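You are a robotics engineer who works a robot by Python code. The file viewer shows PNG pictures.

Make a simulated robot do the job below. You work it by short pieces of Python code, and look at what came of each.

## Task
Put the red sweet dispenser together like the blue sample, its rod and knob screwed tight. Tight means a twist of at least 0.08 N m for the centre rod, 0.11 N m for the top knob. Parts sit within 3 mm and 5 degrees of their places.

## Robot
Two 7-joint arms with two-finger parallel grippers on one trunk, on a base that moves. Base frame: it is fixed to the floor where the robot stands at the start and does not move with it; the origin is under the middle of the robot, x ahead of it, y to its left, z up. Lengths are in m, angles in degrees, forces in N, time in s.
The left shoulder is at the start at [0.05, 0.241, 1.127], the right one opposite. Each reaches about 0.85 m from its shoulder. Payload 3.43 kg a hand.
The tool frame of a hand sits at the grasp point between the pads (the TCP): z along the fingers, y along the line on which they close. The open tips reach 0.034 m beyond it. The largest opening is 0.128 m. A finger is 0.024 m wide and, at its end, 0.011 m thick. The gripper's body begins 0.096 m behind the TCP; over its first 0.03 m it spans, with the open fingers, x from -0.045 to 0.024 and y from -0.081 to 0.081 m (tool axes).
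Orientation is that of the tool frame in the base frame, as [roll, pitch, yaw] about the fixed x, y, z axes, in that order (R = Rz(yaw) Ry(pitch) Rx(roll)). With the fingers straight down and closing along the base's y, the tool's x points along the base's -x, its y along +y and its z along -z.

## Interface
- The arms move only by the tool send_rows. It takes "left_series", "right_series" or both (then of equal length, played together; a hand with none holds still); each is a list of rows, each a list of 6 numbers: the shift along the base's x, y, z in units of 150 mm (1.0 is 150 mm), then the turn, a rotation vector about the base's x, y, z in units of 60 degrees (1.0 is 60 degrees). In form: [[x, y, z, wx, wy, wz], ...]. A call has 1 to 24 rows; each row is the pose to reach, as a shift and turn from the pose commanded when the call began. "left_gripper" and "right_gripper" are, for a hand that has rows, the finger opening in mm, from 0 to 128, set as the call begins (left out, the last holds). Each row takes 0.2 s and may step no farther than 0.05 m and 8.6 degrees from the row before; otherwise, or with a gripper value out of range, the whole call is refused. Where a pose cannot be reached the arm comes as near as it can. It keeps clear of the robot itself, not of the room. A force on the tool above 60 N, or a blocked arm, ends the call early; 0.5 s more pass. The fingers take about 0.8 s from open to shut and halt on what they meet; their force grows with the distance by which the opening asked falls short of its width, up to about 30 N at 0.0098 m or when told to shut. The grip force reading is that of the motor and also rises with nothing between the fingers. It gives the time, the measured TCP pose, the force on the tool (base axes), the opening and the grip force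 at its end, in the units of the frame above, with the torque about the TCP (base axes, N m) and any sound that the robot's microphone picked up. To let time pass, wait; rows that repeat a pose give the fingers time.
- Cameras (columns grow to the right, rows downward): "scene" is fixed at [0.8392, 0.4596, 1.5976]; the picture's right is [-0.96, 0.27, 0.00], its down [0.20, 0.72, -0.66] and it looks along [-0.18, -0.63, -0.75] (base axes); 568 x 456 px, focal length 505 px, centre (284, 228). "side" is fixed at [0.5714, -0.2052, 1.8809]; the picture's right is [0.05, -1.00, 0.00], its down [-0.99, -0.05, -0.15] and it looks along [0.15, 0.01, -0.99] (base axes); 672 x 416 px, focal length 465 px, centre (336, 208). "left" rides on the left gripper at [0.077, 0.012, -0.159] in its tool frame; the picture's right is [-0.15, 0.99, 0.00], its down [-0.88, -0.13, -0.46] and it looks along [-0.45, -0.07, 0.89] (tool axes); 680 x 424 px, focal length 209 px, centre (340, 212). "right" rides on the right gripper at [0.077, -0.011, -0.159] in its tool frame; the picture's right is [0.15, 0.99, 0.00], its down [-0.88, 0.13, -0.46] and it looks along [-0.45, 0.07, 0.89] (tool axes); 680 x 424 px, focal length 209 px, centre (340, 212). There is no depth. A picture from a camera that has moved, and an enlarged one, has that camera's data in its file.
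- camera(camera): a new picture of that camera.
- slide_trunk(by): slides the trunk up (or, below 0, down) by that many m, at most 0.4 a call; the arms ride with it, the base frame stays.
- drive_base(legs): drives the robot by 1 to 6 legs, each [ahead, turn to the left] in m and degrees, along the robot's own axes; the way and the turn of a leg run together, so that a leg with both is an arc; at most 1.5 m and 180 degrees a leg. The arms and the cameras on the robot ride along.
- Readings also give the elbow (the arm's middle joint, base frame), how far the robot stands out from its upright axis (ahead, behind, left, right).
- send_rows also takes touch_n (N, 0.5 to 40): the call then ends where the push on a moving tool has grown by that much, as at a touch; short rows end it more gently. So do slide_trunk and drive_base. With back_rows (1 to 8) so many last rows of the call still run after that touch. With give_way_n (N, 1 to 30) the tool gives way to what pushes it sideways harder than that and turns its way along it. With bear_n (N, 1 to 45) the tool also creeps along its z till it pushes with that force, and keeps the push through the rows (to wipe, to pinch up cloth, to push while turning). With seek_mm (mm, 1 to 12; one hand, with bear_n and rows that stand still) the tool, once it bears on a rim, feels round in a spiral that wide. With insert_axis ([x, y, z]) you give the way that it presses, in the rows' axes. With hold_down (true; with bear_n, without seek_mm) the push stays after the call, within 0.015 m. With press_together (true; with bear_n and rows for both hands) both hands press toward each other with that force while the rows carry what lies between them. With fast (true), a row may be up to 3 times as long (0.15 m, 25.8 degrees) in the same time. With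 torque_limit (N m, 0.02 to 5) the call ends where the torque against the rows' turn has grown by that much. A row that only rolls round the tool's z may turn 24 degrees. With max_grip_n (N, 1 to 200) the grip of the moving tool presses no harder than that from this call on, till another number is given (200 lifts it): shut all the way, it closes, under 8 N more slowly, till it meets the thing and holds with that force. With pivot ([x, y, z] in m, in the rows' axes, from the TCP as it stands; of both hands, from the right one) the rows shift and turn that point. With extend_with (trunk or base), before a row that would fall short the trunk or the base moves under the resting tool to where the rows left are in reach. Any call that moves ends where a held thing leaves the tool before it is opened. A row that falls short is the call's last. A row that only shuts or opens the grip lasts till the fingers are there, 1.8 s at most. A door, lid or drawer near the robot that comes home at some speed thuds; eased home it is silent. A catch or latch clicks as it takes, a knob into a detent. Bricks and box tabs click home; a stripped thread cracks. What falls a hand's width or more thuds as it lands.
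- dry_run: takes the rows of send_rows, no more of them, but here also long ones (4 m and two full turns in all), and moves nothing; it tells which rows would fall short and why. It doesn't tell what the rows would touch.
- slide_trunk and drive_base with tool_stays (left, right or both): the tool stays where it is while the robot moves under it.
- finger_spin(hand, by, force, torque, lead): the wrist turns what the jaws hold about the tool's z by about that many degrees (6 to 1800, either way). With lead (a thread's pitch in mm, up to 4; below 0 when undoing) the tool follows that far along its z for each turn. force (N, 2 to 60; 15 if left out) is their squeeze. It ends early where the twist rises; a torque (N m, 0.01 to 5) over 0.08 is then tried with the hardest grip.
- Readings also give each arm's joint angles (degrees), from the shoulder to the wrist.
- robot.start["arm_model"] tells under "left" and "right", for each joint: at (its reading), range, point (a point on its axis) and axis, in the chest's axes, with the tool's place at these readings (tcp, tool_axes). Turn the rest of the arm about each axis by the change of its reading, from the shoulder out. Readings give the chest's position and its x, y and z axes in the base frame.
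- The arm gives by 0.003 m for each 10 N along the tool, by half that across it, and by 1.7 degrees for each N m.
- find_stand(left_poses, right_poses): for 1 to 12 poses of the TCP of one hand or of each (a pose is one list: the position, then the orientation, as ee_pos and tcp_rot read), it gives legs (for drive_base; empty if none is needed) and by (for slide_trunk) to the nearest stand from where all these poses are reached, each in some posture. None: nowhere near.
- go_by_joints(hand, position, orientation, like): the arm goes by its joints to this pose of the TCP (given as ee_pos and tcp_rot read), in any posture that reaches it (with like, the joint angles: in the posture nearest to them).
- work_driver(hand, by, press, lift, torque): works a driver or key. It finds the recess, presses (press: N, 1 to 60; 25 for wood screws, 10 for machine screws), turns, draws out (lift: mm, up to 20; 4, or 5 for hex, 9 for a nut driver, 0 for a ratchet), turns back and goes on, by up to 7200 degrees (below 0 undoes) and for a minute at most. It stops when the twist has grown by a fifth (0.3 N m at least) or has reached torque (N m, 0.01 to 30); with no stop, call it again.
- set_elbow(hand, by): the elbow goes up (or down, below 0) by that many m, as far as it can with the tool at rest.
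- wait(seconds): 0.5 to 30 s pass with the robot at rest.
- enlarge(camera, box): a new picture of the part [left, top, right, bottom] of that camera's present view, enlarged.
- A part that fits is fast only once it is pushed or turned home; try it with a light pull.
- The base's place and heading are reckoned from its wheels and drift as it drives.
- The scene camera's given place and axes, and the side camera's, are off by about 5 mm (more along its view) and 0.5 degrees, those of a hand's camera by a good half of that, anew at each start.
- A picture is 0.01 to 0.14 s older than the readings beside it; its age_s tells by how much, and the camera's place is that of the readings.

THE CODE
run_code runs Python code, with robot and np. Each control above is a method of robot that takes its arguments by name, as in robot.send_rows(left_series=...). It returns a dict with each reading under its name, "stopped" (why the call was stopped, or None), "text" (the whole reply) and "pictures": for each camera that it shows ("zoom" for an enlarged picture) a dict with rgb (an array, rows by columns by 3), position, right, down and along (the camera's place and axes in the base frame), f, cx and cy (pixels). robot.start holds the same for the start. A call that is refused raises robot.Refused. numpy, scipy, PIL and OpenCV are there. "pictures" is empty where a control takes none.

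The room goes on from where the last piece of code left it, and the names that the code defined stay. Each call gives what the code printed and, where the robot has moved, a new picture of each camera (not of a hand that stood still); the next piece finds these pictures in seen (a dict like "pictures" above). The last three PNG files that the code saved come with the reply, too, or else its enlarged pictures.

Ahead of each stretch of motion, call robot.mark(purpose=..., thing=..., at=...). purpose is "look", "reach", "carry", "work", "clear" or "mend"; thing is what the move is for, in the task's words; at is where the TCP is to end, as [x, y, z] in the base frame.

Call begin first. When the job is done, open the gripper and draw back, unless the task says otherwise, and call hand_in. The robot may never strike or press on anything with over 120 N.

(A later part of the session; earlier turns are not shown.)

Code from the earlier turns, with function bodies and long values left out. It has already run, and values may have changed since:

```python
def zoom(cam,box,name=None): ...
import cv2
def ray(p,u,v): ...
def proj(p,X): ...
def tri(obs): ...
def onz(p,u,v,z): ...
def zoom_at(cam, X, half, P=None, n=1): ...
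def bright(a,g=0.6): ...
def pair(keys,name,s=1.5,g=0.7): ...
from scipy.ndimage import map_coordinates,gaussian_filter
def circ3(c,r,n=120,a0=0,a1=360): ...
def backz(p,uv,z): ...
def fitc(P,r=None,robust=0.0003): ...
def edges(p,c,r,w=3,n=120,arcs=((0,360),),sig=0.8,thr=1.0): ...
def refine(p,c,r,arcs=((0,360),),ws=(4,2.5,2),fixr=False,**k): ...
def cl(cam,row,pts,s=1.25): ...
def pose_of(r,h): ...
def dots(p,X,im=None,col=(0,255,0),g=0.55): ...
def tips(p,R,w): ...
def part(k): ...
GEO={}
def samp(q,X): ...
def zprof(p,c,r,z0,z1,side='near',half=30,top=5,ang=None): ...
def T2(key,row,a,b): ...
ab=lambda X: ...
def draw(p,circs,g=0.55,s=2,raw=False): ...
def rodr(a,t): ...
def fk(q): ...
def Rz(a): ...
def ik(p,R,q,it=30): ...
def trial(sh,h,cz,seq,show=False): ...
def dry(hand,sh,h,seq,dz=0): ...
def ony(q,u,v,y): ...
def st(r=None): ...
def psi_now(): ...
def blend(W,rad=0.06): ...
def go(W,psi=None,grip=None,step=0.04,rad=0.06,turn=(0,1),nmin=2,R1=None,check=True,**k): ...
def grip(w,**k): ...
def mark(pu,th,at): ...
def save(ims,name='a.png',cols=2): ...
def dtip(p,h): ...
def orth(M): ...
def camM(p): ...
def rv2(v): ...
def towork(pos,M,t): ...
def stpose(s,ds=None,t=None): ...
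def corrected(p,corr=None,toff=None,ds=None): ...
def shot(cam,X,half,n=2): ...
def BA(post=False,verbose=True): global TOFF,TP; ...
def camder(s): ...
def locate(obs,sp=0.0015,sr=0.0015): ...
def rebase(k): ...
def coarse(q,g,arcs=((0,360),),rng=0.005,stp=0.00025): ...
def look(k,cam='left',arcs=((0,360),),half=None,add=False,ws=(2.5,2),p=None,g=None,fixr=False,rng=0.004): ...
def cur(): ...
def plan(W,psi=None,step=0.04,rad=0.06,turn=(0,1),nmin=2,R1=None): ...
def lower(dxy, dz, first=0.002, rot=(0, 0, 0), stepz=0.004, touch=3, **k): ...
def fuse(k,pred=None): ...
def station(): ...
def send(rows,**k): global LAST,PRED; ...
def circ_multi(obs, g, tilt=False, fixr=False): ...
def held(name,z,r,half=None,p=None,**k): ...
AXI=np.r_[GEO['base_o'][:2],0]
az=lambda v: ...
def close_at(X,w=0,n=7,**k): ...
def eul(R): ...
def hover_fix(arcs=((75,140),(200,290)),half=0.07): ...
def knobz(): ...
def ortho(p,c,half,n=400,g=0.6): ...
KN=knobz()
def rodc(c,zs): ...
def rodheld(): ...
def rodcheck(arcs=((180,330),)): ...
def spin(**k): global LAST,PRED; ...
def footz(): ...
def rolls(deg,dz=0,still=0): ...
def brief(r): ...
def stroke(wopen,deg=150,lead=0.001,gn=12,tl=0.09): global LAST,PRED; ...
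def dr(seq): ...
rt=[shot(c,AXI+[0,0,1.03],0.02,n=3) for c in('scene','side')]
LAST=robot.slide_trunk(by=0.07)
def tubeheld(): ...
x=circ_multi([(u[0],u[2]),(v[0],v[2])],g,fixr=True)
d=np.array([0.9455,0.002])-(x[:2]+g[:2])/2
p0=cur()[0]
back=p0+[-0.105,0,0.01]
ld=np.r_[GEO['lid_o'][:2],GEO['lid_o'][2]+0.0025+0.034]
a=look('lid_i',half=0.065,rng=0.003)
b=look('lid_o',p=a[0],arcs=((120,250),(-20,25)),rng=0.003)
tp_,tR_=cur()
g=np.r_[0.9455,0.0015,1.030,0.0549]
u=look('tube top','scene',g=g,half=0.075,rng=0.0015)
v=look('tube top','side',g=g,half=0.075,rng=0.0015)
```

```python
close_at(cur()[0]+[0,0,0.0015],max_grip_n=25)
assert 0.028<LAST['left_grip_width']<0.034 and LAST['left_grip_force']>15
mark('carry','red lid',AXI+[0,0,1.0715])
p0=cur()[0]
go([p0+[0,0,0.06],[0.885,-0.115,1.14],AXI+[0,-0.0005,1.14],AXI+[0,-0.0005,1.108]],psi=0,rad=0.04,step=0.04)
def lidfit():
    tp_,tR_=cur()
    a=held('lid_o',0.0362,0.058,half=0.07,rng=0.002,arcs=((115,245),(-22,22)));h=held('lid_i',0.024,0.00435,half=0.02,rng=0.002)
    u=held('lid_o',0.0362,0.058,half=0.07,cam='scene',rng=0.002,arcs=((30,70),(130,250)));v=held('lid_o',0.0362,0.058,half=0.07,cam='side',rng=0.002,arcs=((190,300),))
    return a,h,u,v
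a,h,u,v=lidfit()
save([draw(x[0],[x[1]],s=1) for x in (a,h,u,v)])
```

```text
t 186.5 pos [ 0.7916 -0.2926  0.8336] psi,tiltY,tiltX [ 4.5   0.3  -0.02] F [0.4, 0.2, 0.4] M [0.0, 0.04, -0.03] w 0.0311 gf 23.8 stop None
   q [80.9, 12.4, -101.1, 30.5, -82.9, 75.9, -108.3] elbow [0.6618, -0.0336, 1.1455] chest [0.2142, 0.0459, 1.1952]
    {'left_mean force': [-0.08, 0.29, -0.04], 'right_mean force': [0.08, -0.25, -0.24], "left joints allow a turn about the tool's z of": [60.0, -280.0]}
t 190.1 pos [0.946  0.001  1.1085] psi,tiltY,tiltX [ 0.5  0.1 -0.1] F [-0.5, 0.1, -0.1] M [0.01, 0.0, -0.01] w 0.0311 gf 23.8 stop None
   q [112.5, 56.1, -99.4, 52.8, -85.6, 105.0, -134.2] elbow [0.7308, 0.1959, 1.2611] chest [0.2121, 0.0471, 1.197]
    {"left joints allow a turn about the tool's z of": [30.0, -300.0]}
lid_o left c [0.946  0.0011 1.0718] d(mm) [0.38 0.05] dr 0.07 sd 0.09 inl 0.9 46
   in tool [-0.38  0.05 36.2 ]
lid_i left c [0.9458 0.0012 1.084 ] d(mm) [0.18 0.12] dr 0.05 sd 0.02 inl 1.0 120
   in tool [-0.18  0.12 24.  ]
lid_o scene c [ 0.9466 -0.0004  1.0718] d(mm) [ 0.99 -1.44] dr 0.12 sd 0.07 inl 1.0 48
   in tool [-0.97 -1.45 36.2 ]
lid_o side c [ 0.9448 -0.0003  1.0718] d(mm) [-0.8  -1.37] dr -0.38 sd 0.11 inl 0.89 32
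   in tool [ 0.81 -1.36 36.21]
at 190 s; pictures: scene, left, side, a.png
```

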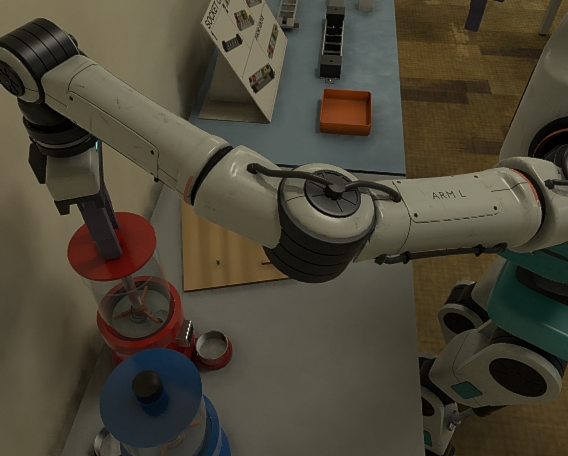

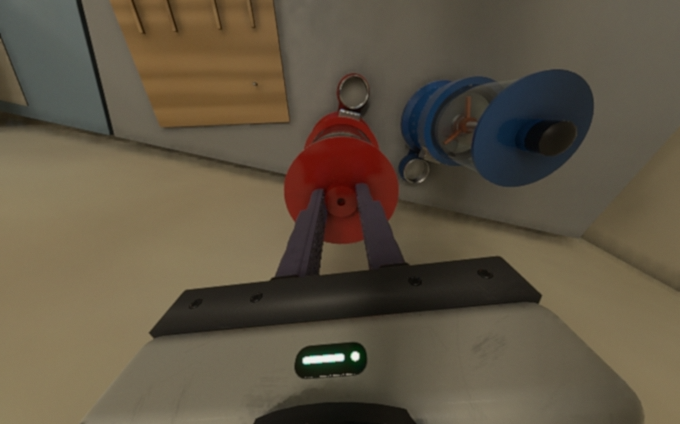

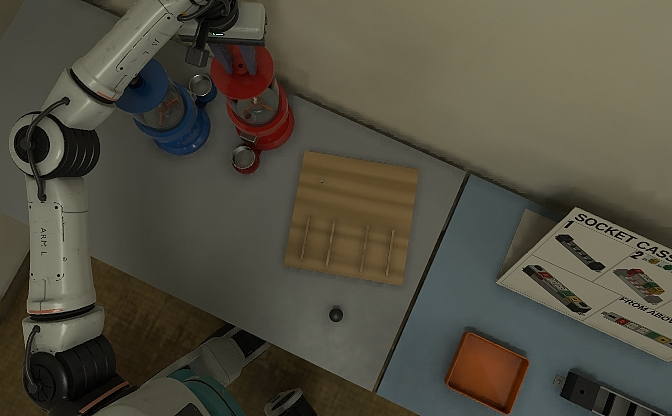

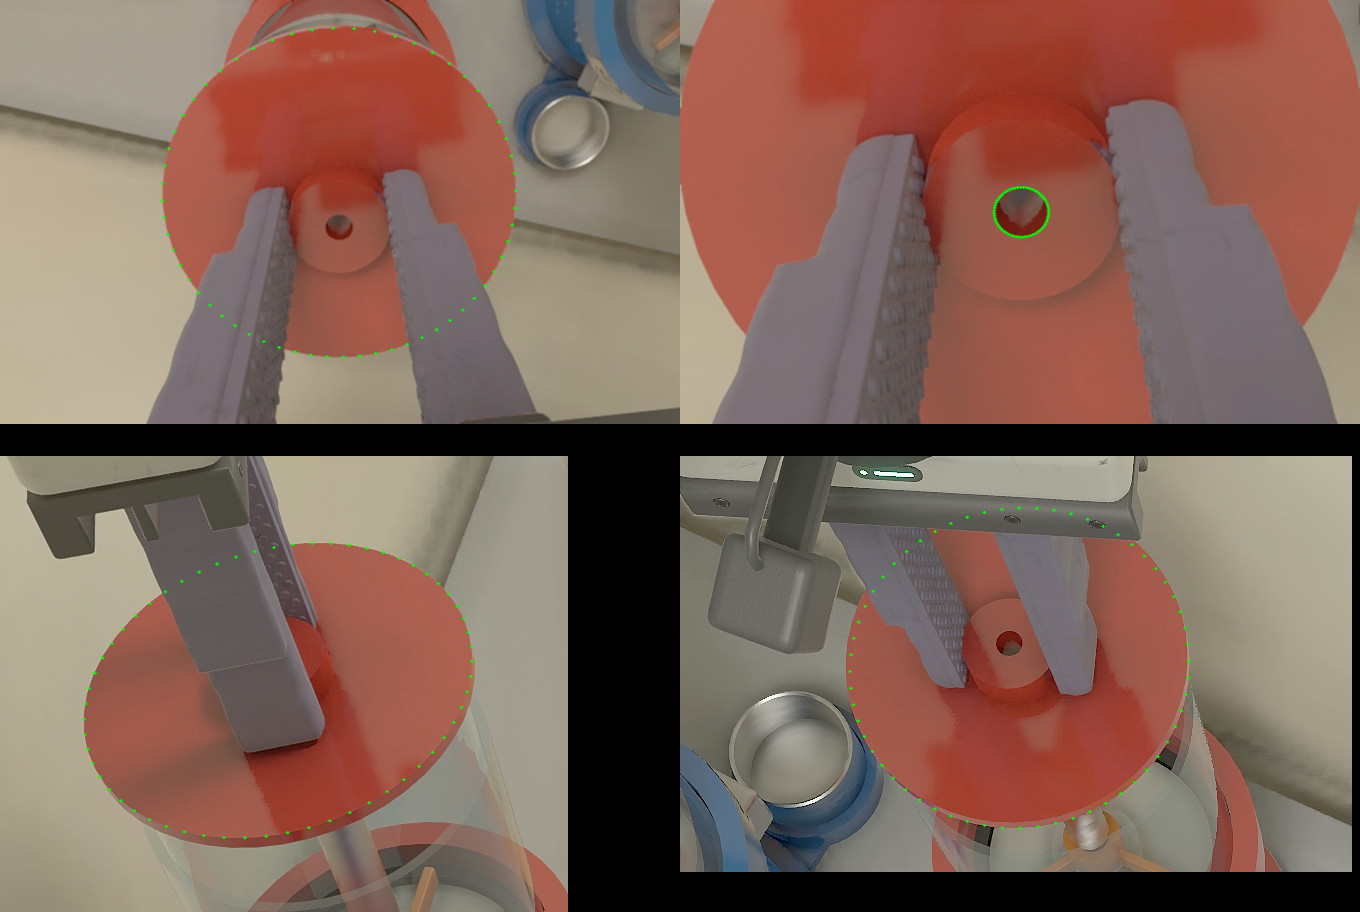

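```python
v2=held('lid_i',0.024,0.00435,p=v[0],rng=0.002);u=held('lid_o',0.0362,0.058,p=u[0],rng=0.002,arcs=((-10,70),(130,270)),fixr=True)
o1,d1=ray(corrected(v2[0]),*proj(corrected(v2[0]),v2[1][:3])[0]);o2,d2=ray(corrected(u[0]),*proj(corrected(u[0]),u[1][:3])[0]);o1=o1-[0,0,0.0122]
M1=np.eye(3)-np.outer(d1,d1);M2=np.eye(3)-np.outer(d2,d2);X=np.linalg.solve(M1+M2,M1@o1+M2@o2);print('lid top centre',X,np.linalg.norm(M1@(X-o1)))
d=np.array([0.9456,0.0016])-X[:2];print(d);assert np.abs(d).max()<0.003
r=lower(d*0.9,X[2]-1.0347+0.002,first=0.002,stepz=0.004,touch=4)
a,h,u,v=lidfit()
save([draw(x[0],[x[1]],s=1) for x in (a,h,u,v)])
```

```text
lid_i side c [0.9471 0.001  1.084 ] d(mm) [ 1.47 -0.07] dr 0.06 sd 0.03 inl 1.0 120
   in tool [-1.47 -0.08 24.  ]
lid_o scene c [ 0.9466 -0.0004  1.0718] d(mm) [ 0.95 -1.42] dr 0.0 sd 0.1 inl 0.97 65
   in tool [-0.94 -1.43 36.2 ]
lid top centre [0.9464 0.0007 1.0731] 0.00011826328022431023
[-0.0008  0.0009]
t 192.8 pos [0.9454 0.0022 1.0752] psi,tiltY,tiltX [ 0.6  0.1 -0.2] F [0.3, -0.5, -1.2] M [-0.04, -0.02, 0.0] w 0.031 gf 23.3 stop stopped in row 11 (left hand): the force on the tool changed by as much as was asked; the commanded pose now lies on the row's line, as far along as the tool got
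   q [108.5, 59.0, -98.3, 57.4, -85.9, 101.3, -132.3] elbow [0.731, 0.2048, 1.2505] chest [0.2124, 0.0472, 1.1979]
    {"left joints allow a turn about the tool's z of": [40.0, -300.0], 'stopped in row 11 (left hand)': "the force on the tool changed by as much as was asked; the commanded pose now lies on the row's line, as far along as the tool got"}
   cam-derived [0.9452 0.0021 1.0749] [ 0.58  0.06 -0.25]
lid_o left c [0.9441 0.0022 1.0387] d(mm) [-1.04  0.27] dr -0.46 sd 0.15 inl 0.88 46
   in tool [ 1.03  0.28 36.2 ]
lid_i left c [0.9457 0.002  1.0509] d(mm) [0.53 0.02] dr 0.04 sd 0.06 inl 0.92 106
   in tool [-0.53  0.02 24.  ]
lid_o scene c [0.9445 0.0012 1.0387] d(mm) [-0.7  -0.76] dr 0.54 sd 0.18 inl 0.82 37
   in tool [ 0.71 -0.75 36.2 ]
lid_o side c [0.9433 0.0003 1.0387] d(mm) [-1.85 -1.65] dr -0.96 sd 0.09 inl 0.94 31
   in tool [ 1.87 -1.64 36.21]
at 193 s; pictures: scene, left, side, a.png
```

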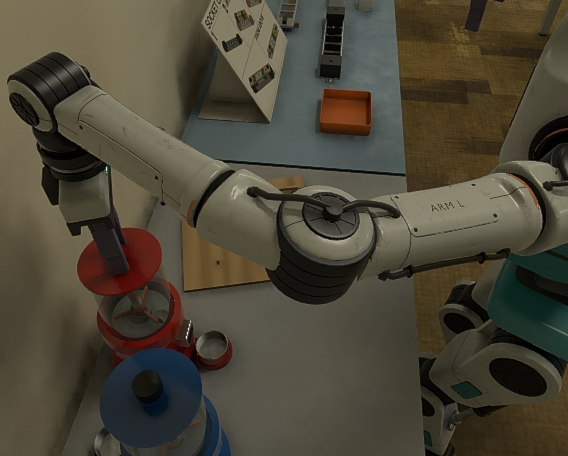

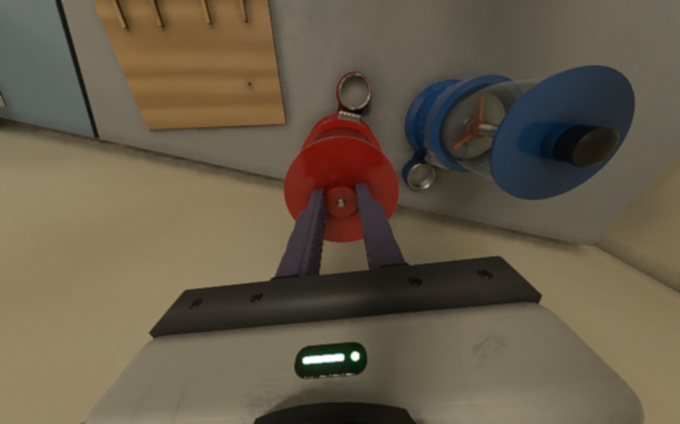

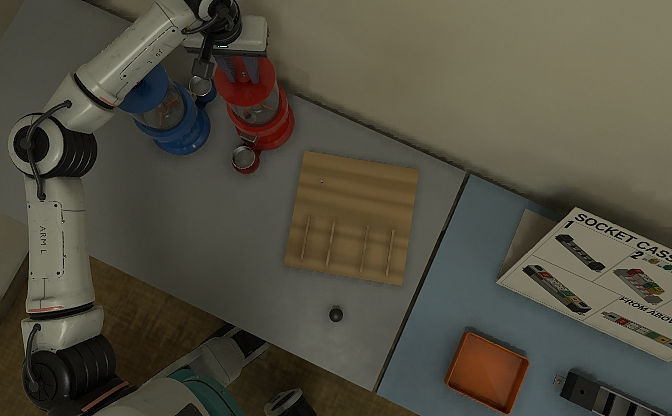

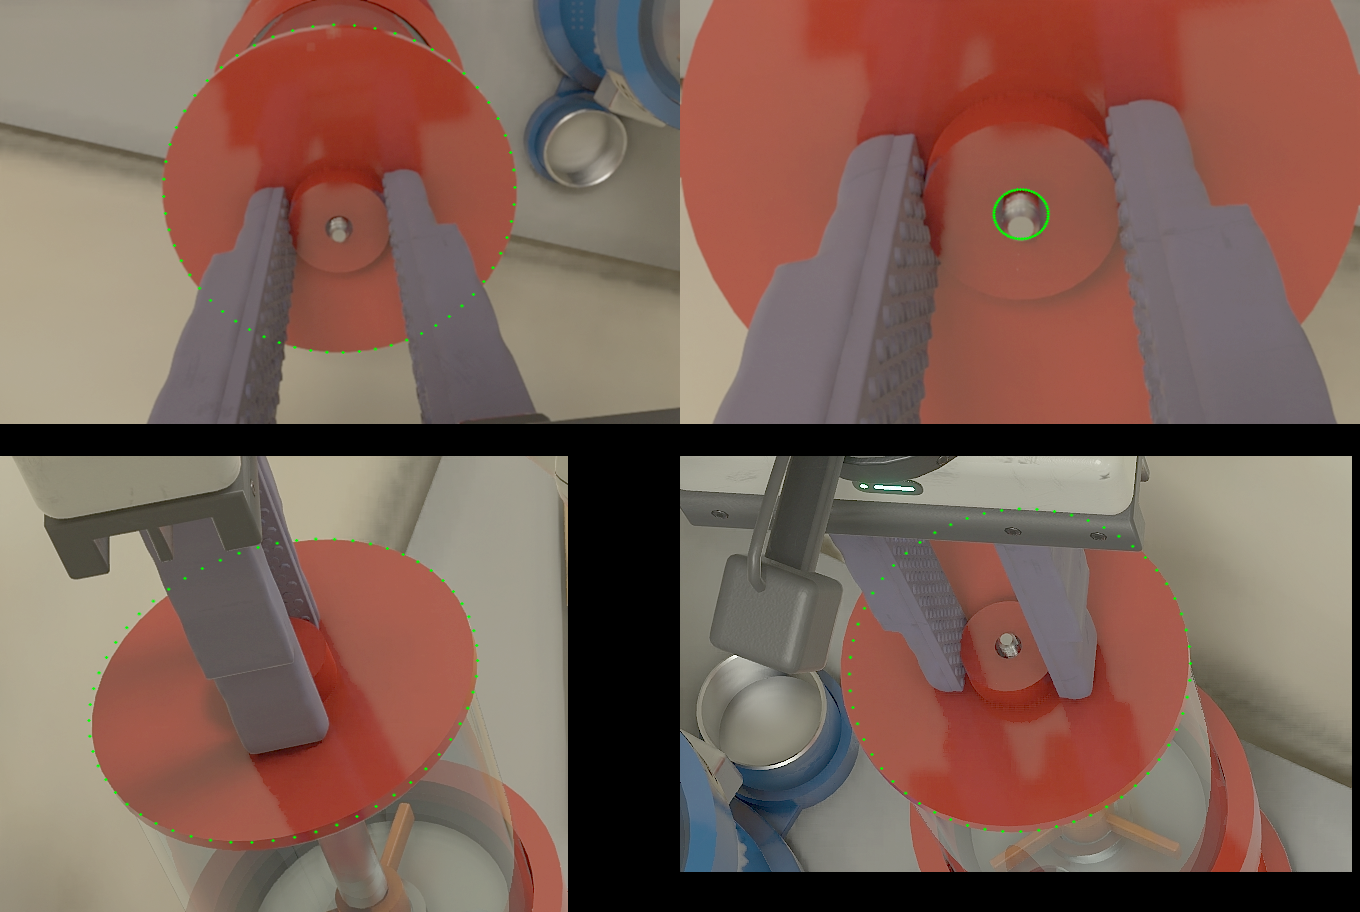

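```python
def tilt_pts(x,n,a0=0,a1=360):
    P=circ3([0,0,0],x[3],n,a0,a1);P[:,2]=-(P[:,0]*x[4]+P[:,1]*x[5]);return P+x[:3]
def gradims(p):
    im=p['rgb'].astype(float);return [np.stack([gaussian_filter(im[...,i],1.3,order=o) for i in range(3)],-1) for o in((0,1),(1,0))]
def fit3d(views,x0,span):
    from scipy.optimize import differential_evolution
    V=[(corrected(p),gradims(p),arcs) for p,arcs in views]
    def sc(y):
        x=np.r_[y[:3],x0[3],y[3:]];tot=0
        for q,(gx,gy),arcs in V:
            P=np.vstack([tilt_pts(x,int((b-a)/4),a,b) for a,b in arcs]);P2=np.vstack([tilt_pts(x,int((b-a)/4),a+.1,b+.1) for a,b in arcs])
            uv=proj(q,P);t=proj(q,P2)-uv;t/=np.linalg.norm(t,axis=1)[:,None];m=(uv-0.5).astype(np.float32)[None]
            g=cv2.remap(gx,m,None,cv2.INTER_LINEAR)[0]*t[:,1:2]-cv2.remap(gy,m,None,cv2.INTER_LINEAR)[0]*t[:,0:1]
            tot+=np.sqrt(np.minimum(np.linalg.norm(g,axis=1),30)).sum()
        return -tot
    y0=np.r_[x0[:3],0,0];r=differential_evolution(sc,list(zip(y0-span,y0+span)),popsize=14,maxiter=60,seed=1,tol=1e-4,polish=False)
    x=np.r_[r.x[:3],x0[3],r.x[3:]];print('fit',x[:3],'normal tilt x,y (deg)',np.round(np.degrees(x[4:]),2));return x
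def draw3(p,x):return dots(corrected(p),tilt_pts(x,60))
views=[(a[0],((-22,22),(110,135),(225,255))),(u[0],((0,60),(180,280))),(v[0],((110,140),(275,320)))]
x=fit3d(views,np.array([0.945,0.002,1.039,0.058]),np.array([.002,.002,.003,.07,.07]))
save([draw3(p,x) for p,_ in views])
```

```text
fit [0.9447 0.002  1.0401] normal tilt x,y (deg) [ 2.72 -1.12]
at 193 s; pictures: a.png
```

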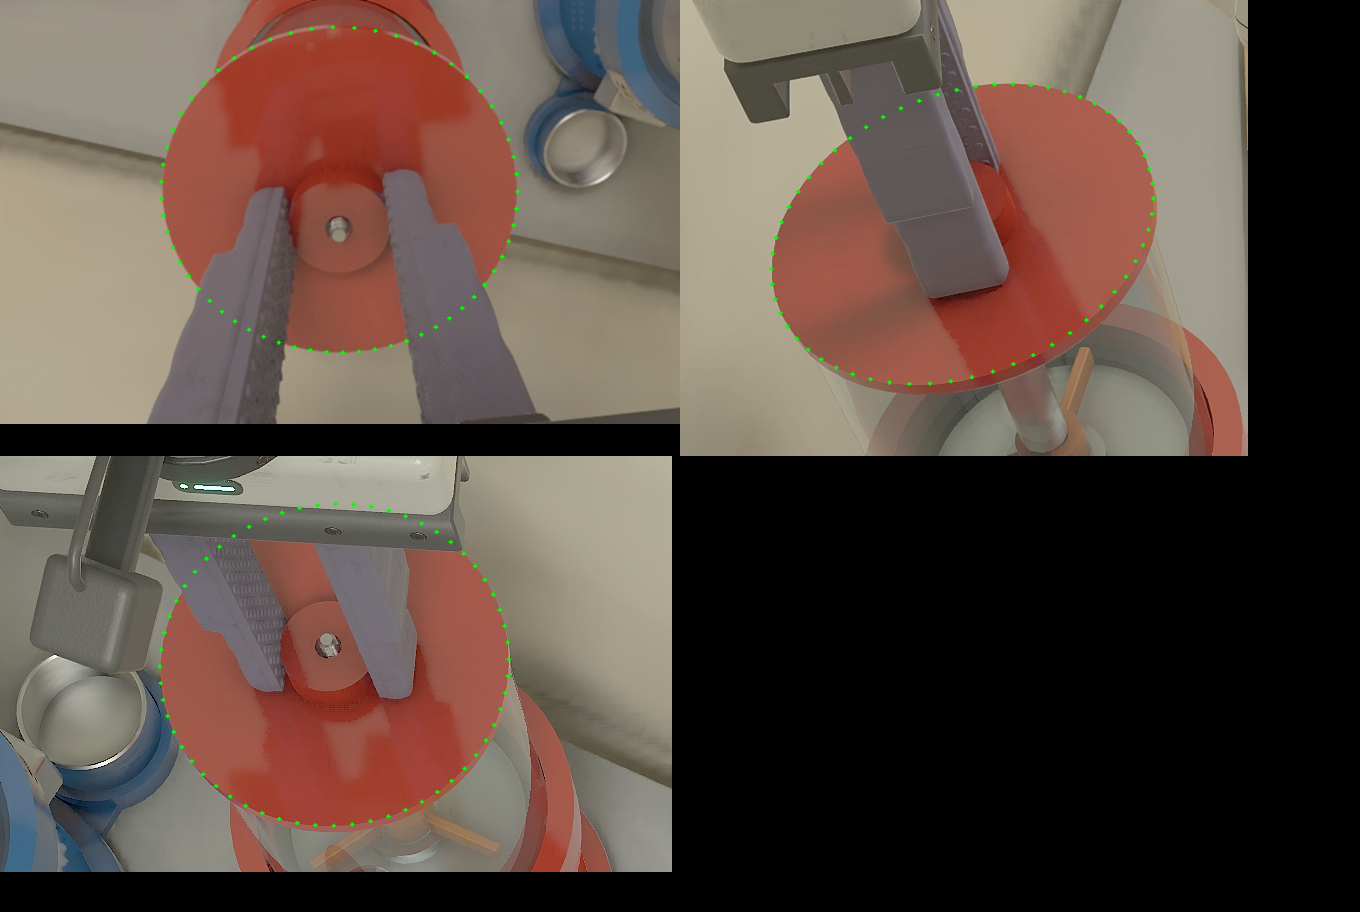

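```python
rot=np.array([-0.9,-2.4,0])/60
rows=[[0.0004/0.15,-0.0004/0.15,0.0012/0.15,*(rot/2)],[0.0008/0.15,-0.0008/0.15,0.0022/0.15,*rot]]+[[0.0008/0.15,-0.0008/0.15,-z/0.15,*rot] for z in(0,0.002,0.004,0.0055,0.007)]
r=send([list(map(float,x)) for x in rows],pivot=[0,0,-0.024],touch_n=4)
def lid3d(z0):
    ps=[shot(c,AXI+[0,0,1.037],0.07) for c in('left','scene','side')]
    views=[(ps[0],((-22,22),(110,135),(225,255))),(ps[1],((0,60),(180,280))),(ps[2],((110,140),(275,320)))]
    x=fit3d(views,np.array([0.9455,0.0015,z0,0.058]),np.array([.002,.002,.004,.07,.07]));save([draw3(p,x) for p in ps]);return x
x=lid3d(cur()[0][2]-0.0355)
```

```text
t 195.2 pos [0.9464 0.003  1.0704] psi,tiltY,tiltX [ 0.05 -2.3  -1.2 ] F [0.6, -0.6, 0.5] M [0.05, -0.05, -0.01] w 0.031 gf 23.2 stop stopped in row 7 (left hand): the force on the tool changed by as much as was asked; the commanded pose now lies on the row's line, as far along as the tool got
   q [108.3, 61.4, -98.1, 62.1, -87.1, 98.8, -130.5] elbow [0.7326, 0.2171, 1.2473] chest [0.2124, 0.0472, 1.1979]
    {"left joints allow a turn about the tool's z of": [40.0, -300.0], 'stopped in row 7 (left hand)': "the force on the tool changed by as much as was asked; the commanded pose now lies on the row's line, as far along as the tool got"}
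fit [0.9464 0.0011 1.0351] normal tilt x,y (deg) [ 0.46 -0.13]
at 195 s; pictures: scene, left, side, a.png
```

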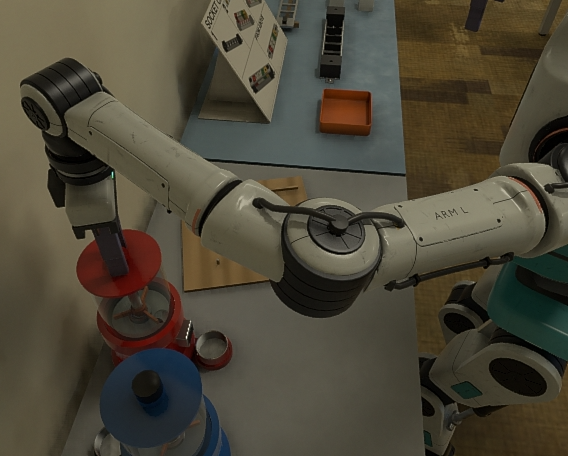

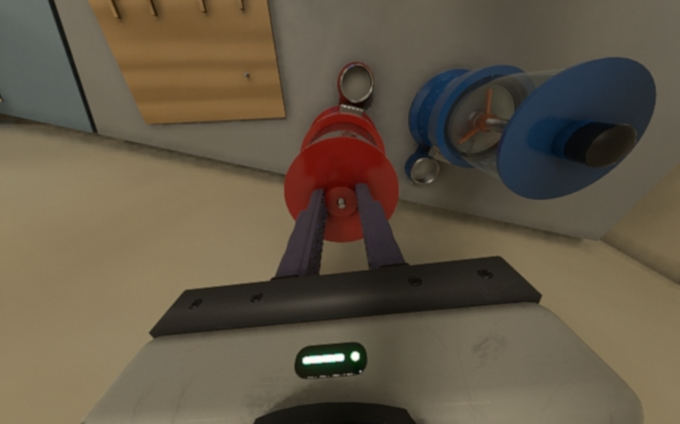

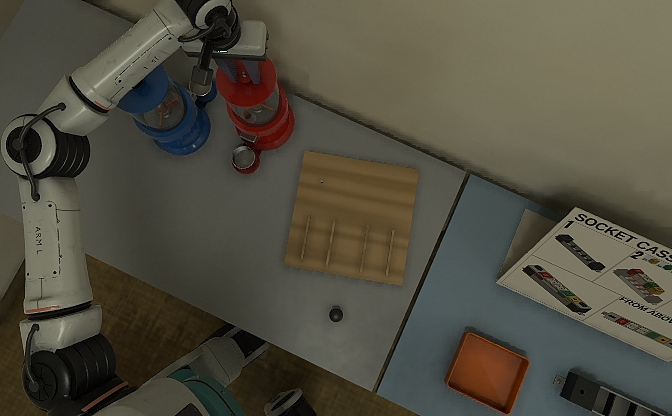

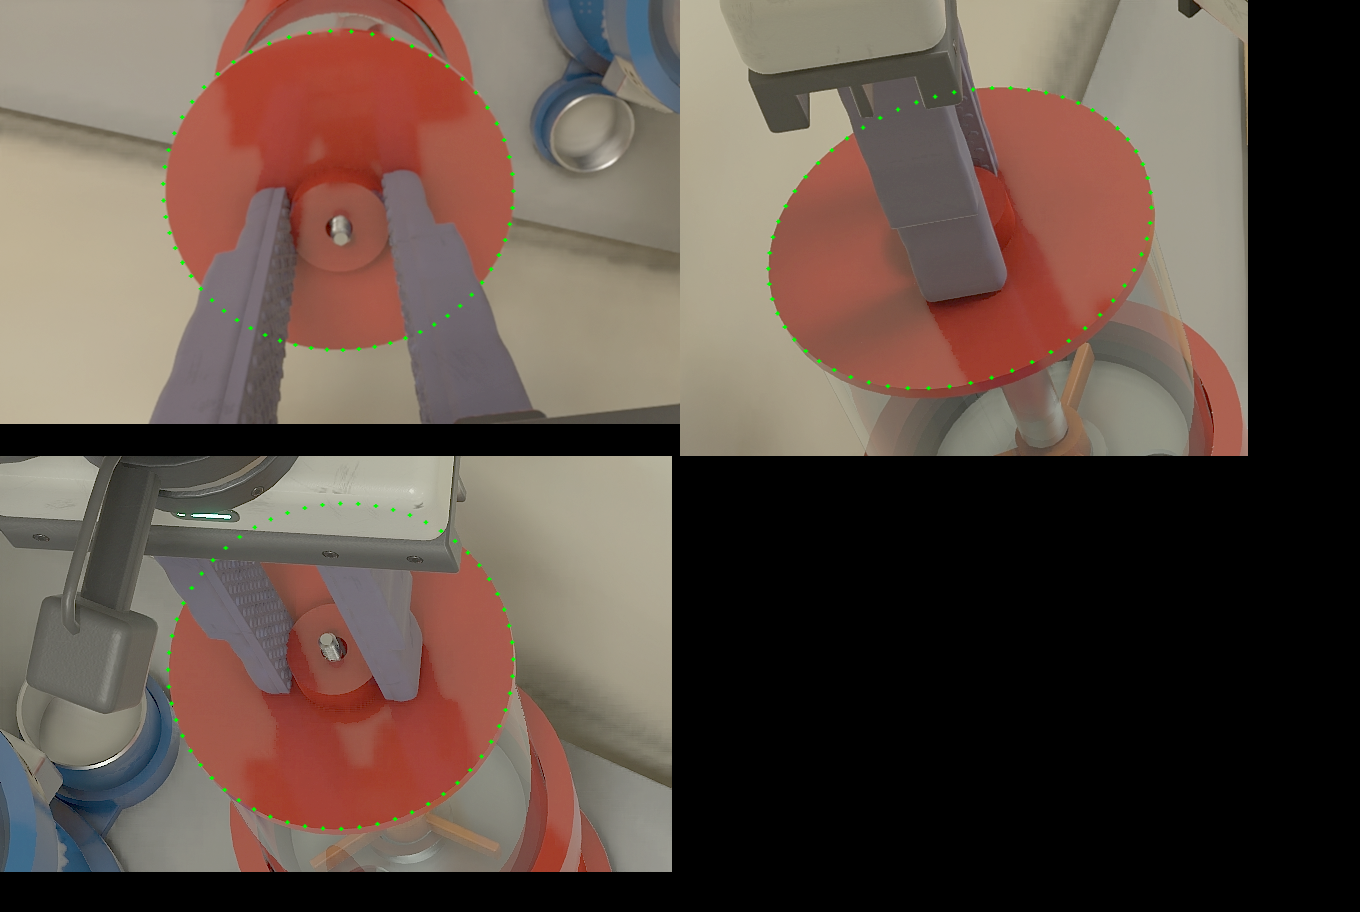

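```python
p0=cur()[0]
mark('clear','red lid',p0+[0,0,0.04])
grip(52)
kn=np.r_[KN[:2],0.8187]
mark('reach','top knob',kn)
go([p0+[0,0,0.045],[0.82,-0.05,1.10],kn+[0,0,0.08],kn],psi=32,rad=0.05,turn=(0.1,0.9),step=0.045)
a=look('knob',g=np.r_[KN,0.0157],half=0.035,rng=0.003,fixr=True,arcs=((-50,110),));tp_,tR_=cur();print('knob in tool',tR_.T@(a[1][:3]-tp_),tp_,eul(tR_))
ps=[shot(c,AXI+[0,0,1.037],0.07) for c in('scene','side')]
x=fit3d([(ps[0],((-100,60),(160,260))),(ps[1],((-85,140),))],np.array([0.9455,0.0015,1.035,0.058]),np.array([.002,.002,.003,.04,.04]))
save([draw(a[0],[a[1]],s=1)]+[draw3(p,x) for p in ps])
```

```text
t 195.9 pos [0.9463 0.003  1.0704] psi,tiltY,tiltX [ 0.06 -2.3  -1.1 ] F [-1.1, -1.0, 0.4] M [0.03, -0.01, 0.02] w 0.0519 gf 0.1 stop None
   q [108.3, 61.4, -98.1, 62.1, -87.1, 98.8, -130.5] elbow [0.7326, 0.2171, 1.2473] chest [0.2125, 0.0472, 1.198]
    {'left_mean force': [-0.03, -0.2, 0.04], 'right_mean force': [-0.24, 0.1, -0.18], "left joints allow a turn about the tool's z of": [40.0, -300.0]}
t 199.8 pos [ 0.4965 -0.2038  0.8201] psi,tiltY,tiltX [31.8  -0.12  0.19] F [-0.6, 0.9, 0.1] M [0.0, 0.01, -0.01] w 0.0519 gf 0.1 stop None
   q [83.8, 20.2, -109.7, 105.0, -101.8, 71.0, -11.3] elbow [0.6883, -0.0006, 1.1576] chest [0.2124, 0.0473, 1.1981]
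    {"left joints allow a turn about the tool's z of": [160.0, -190.0]}
knob left c [ 0.4976 -0.2042  0.7981] d(mm) [0.16 0.2 ] dr 0.0 sd 0.11 inl 0.75 40
knob in tool [-0.0007 -0.0002  0.021 ] [ 0.4968 -0.2044  0.8191] [31.8605 -0.1604  0.2075]
fit [0.946  0.0025 1.0347] normal tilt x,y (deg) [-0.   -0.01]
at 200 s; pictures: scene, left, side, a.png
```

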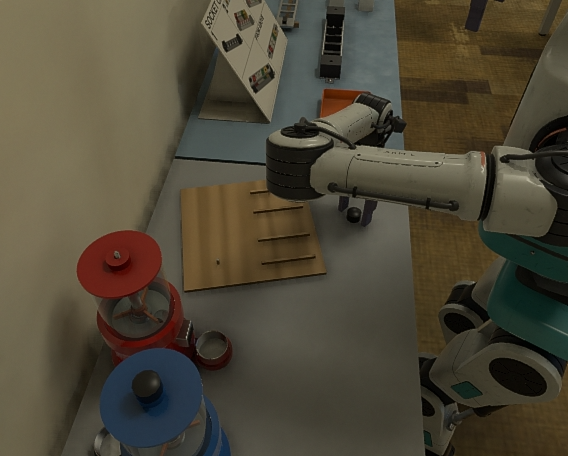

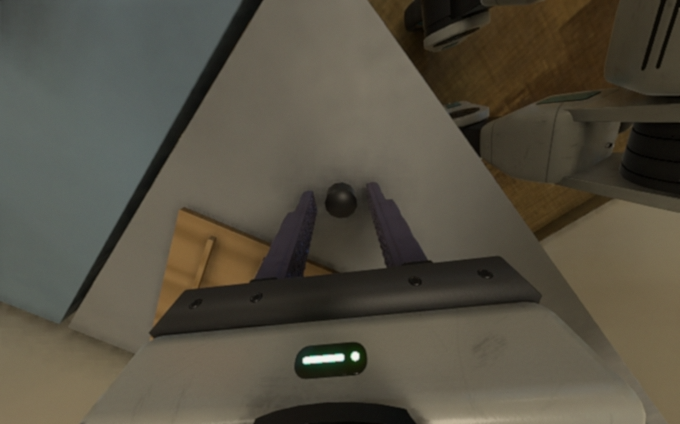

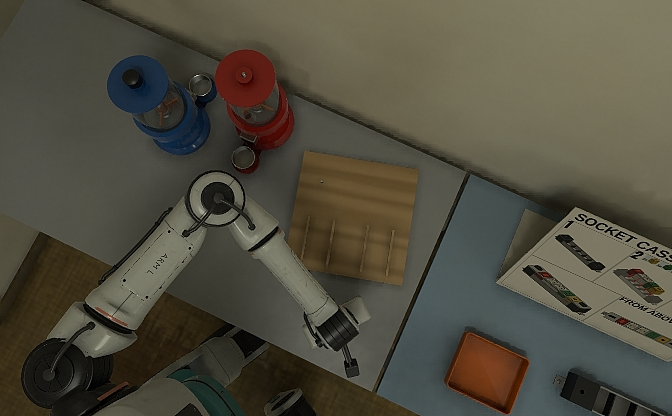

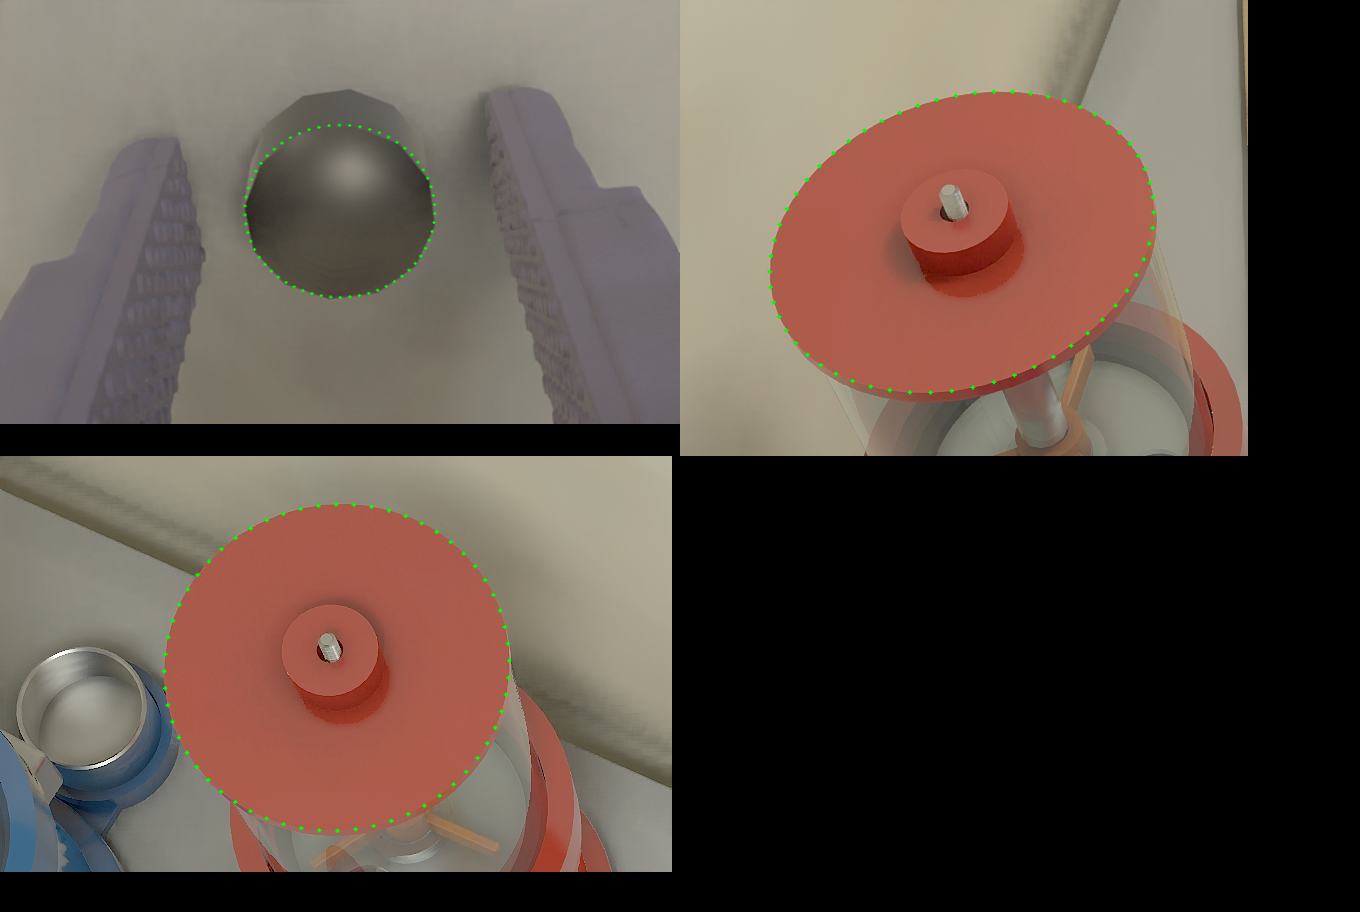

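```python
TIPX=tri([(corrected(ps[0]),949-680,190),(corrected(ps[1]),327,639-456)]);print('rod tip',TIPX)
close_at(np.r_[a[1][:2],0.8190],max_grip_n=20)
assert 0.027<LAST['left_grip_width']<0.033 and LAST['left_grip_force']>12
mark('carry','top knob',AXI+[0,0,1.090])
p0=cur()[0]
go([p0+[0,0,0.08],[0.83,-0.05,1.128],AXI+[0,-0.0003,1.128],AXI+[0,-0.0003,1.0985]],psi=118,rad=0.05,step=0.042,turn=(0.08,0.9))
def knobheld():
    tp_,tR_=cur();return [np.r_[tp_+tR_@[0,0,z],0.0157] for z in(0.021,0.0392)]
def knobfix():
    g=np.r_[x[:3],0.058];ps_=eul(cur()[1])[0]
    b=look('lid',g=g,half=0.07,arcs=((ps_+100,ps_+135),(ps_+215,ps_+255),(ps_-12,ps_+12)),rng=0.003,fixr=True)
    locate([(g,b[0],b[2])]);print(eul(cur()[1]),knobheld())
    P=[shot('left',knobheld()[0][:3],0.03)]+[shot(c,AXI+[0,0,1.06],0.03) for c in('scene','side')]
    save([draw(p,knobheld(),s=1.2) for p in P]+[draw(b[0],[g],s=1.2)]);return P
P=knobfix()
```

```text
rod tip (array([0.9456, 0.0016, 1.0557]), [np.float64(0.0002610644763452177), np.float64(0.0002610644763453519)])
t 202.3 pos [ 0.4976 -0.203   0.8196] psi,tiltY,tiltX [32.2  -0.17  0.11] F [-0.2, 0.3, -0.5] M [-0.01, 0.01, 0.03] w 0.0312 gf 18.2 stop None
   q [83.9, 20.5, -109.6, 105.3, -101.8, 71.0, -10.9] elbow [0.6907, 0.0026, 1.159] chest [0.2125, 0.0472, 1.1981]
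    {'left_mean force': [-0.24, 0.01, -0.32], 'right_mean force': [0.15, -0.19, 0.23], "left joints allow a turn about the tool's z of": [160.0, -190.0]}
t 206.4 pos [0.9458 0.0026 1.0982] psi,tiltY,tiltX [117.8    0.14   0.04] F [0.5, 0.1, -0.7] M [0.01, -0.02, -0.03] w 0.0312 gf 17.8 stop None
   q [111.6, 56.9, -99.7, 54.1, -85.4, 103.9, -16.2] elbow [0.7293, 0.1964, 1.2631] chest [0.2125, 0.0473, 1.1977]
    {"left joints allow a turn about the tool's z of": [150.0, -190.0]}
lid left c [0.9453 0.0029 1.0347] d(mm) [-0.67  0.44] dr 0.0 sd 0.16 inl 0.87 27
station t206.40 [ 0.7  -0.54  0.68] [-0.01 -0.01 -0.  ] cost 1.7 sd [0.15 0.18 0.4 ] true [0.9461 0.0015 1.0993]
[117.8437   0.1193   0.0086] [array([0.946 , 0.0015, 1.0783, 0.0157]), array([0.946 , 0.0015, 1.0601, 0.0157])]
at 206 s; pictures: scene, left, side, a.png
```

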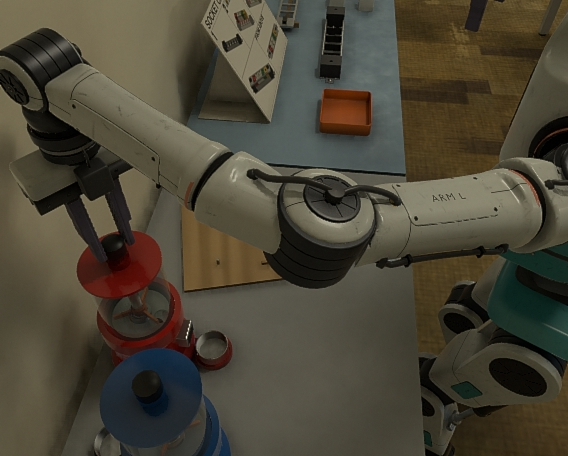

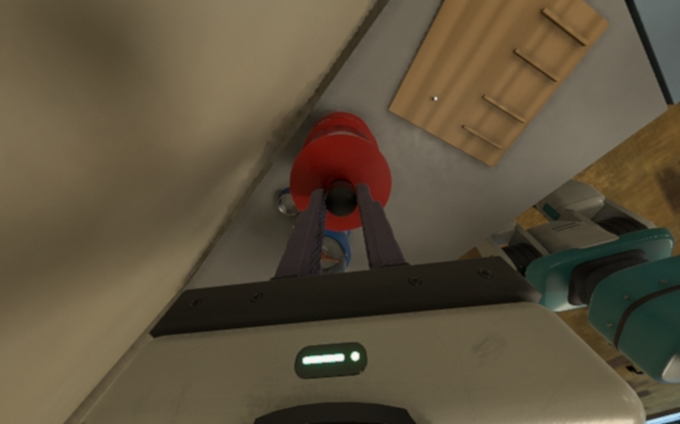

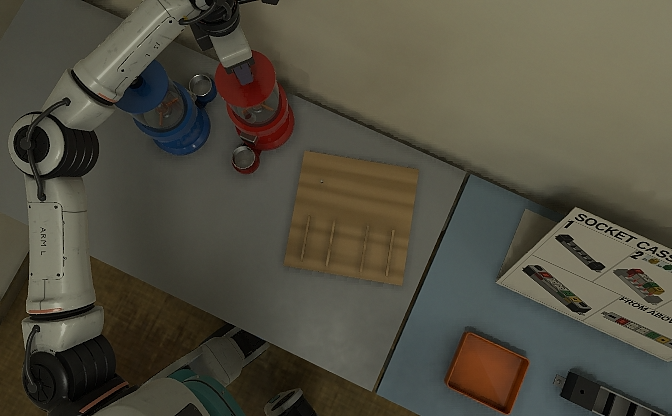

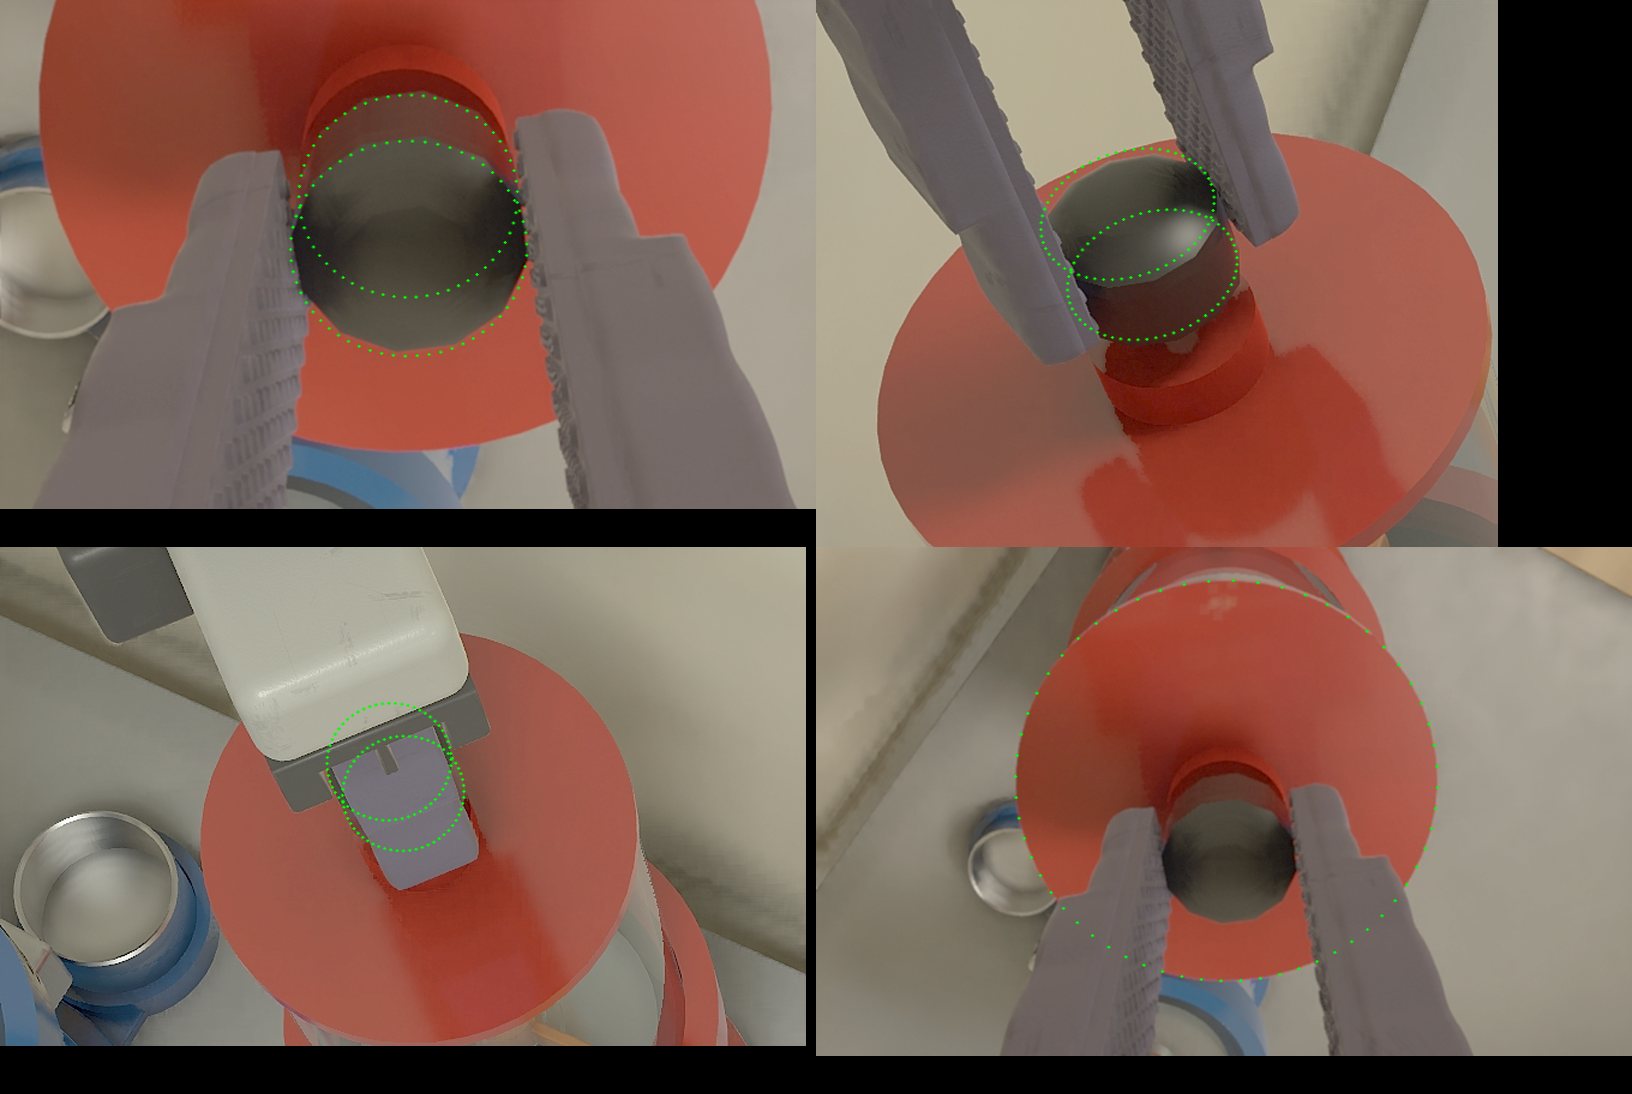

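```python
r=lower([-0.0002,0.0007],0.0125,first=0.001,stepz=0.0015,touch=3)
P=knobfix()
```

```text
t 208.3 pos [0.9458 0.0025 1.0916] psi,tiltY,tiltX [117.8    0.05   0.09] F [0.6, -0.4, 0.3] M [0.05, -0.05, 0.05] w 0.0312 gf 17.7 stop stopped in row 7 (left hand): the force on the tool changed by as much as was asked; the commanded pose now lies on the row's line, as far along as the tool got
   q [110.8, 57.5, -99.7, 55.2, -85.4, 103.0, -15.7] elbow [0.7326, 0.203, 1.259] chest [0.2125, 0.0473, 1.1976]
    {"left joints allow a turn about the tool's z of": [150.0, -180.0], 'stopped in row 7 (left hand)': "the force on the tool changed by as much as was asked; the commanded pose now lies on the row's line, as far along as the tool got"}
   cam-derived [0.9455 0.0024 1.0918] [117.86  -0.04   0.06]
lid left c [0.9458 0.0035 1.0347] d(mm) [-0.22  0.99] dr 0.0 sd 0.12 inl 1.0 32
station t208.30 [ 0.2  -0.94 -0.05] [-0.01 -0.   -0.  ] cost 1.2 sd [0.15 0.19 0.33] true [0.9457 0.0014 1.0918]
[117.8601  -0.0386   0.0538] [array([0.9457, 0.0015, 1.0708, 0.0157]), array([0.9457, 0.0015, 1.0526, 0.0157])]
at 208 s; pictures: scene, left, side, a.png
```

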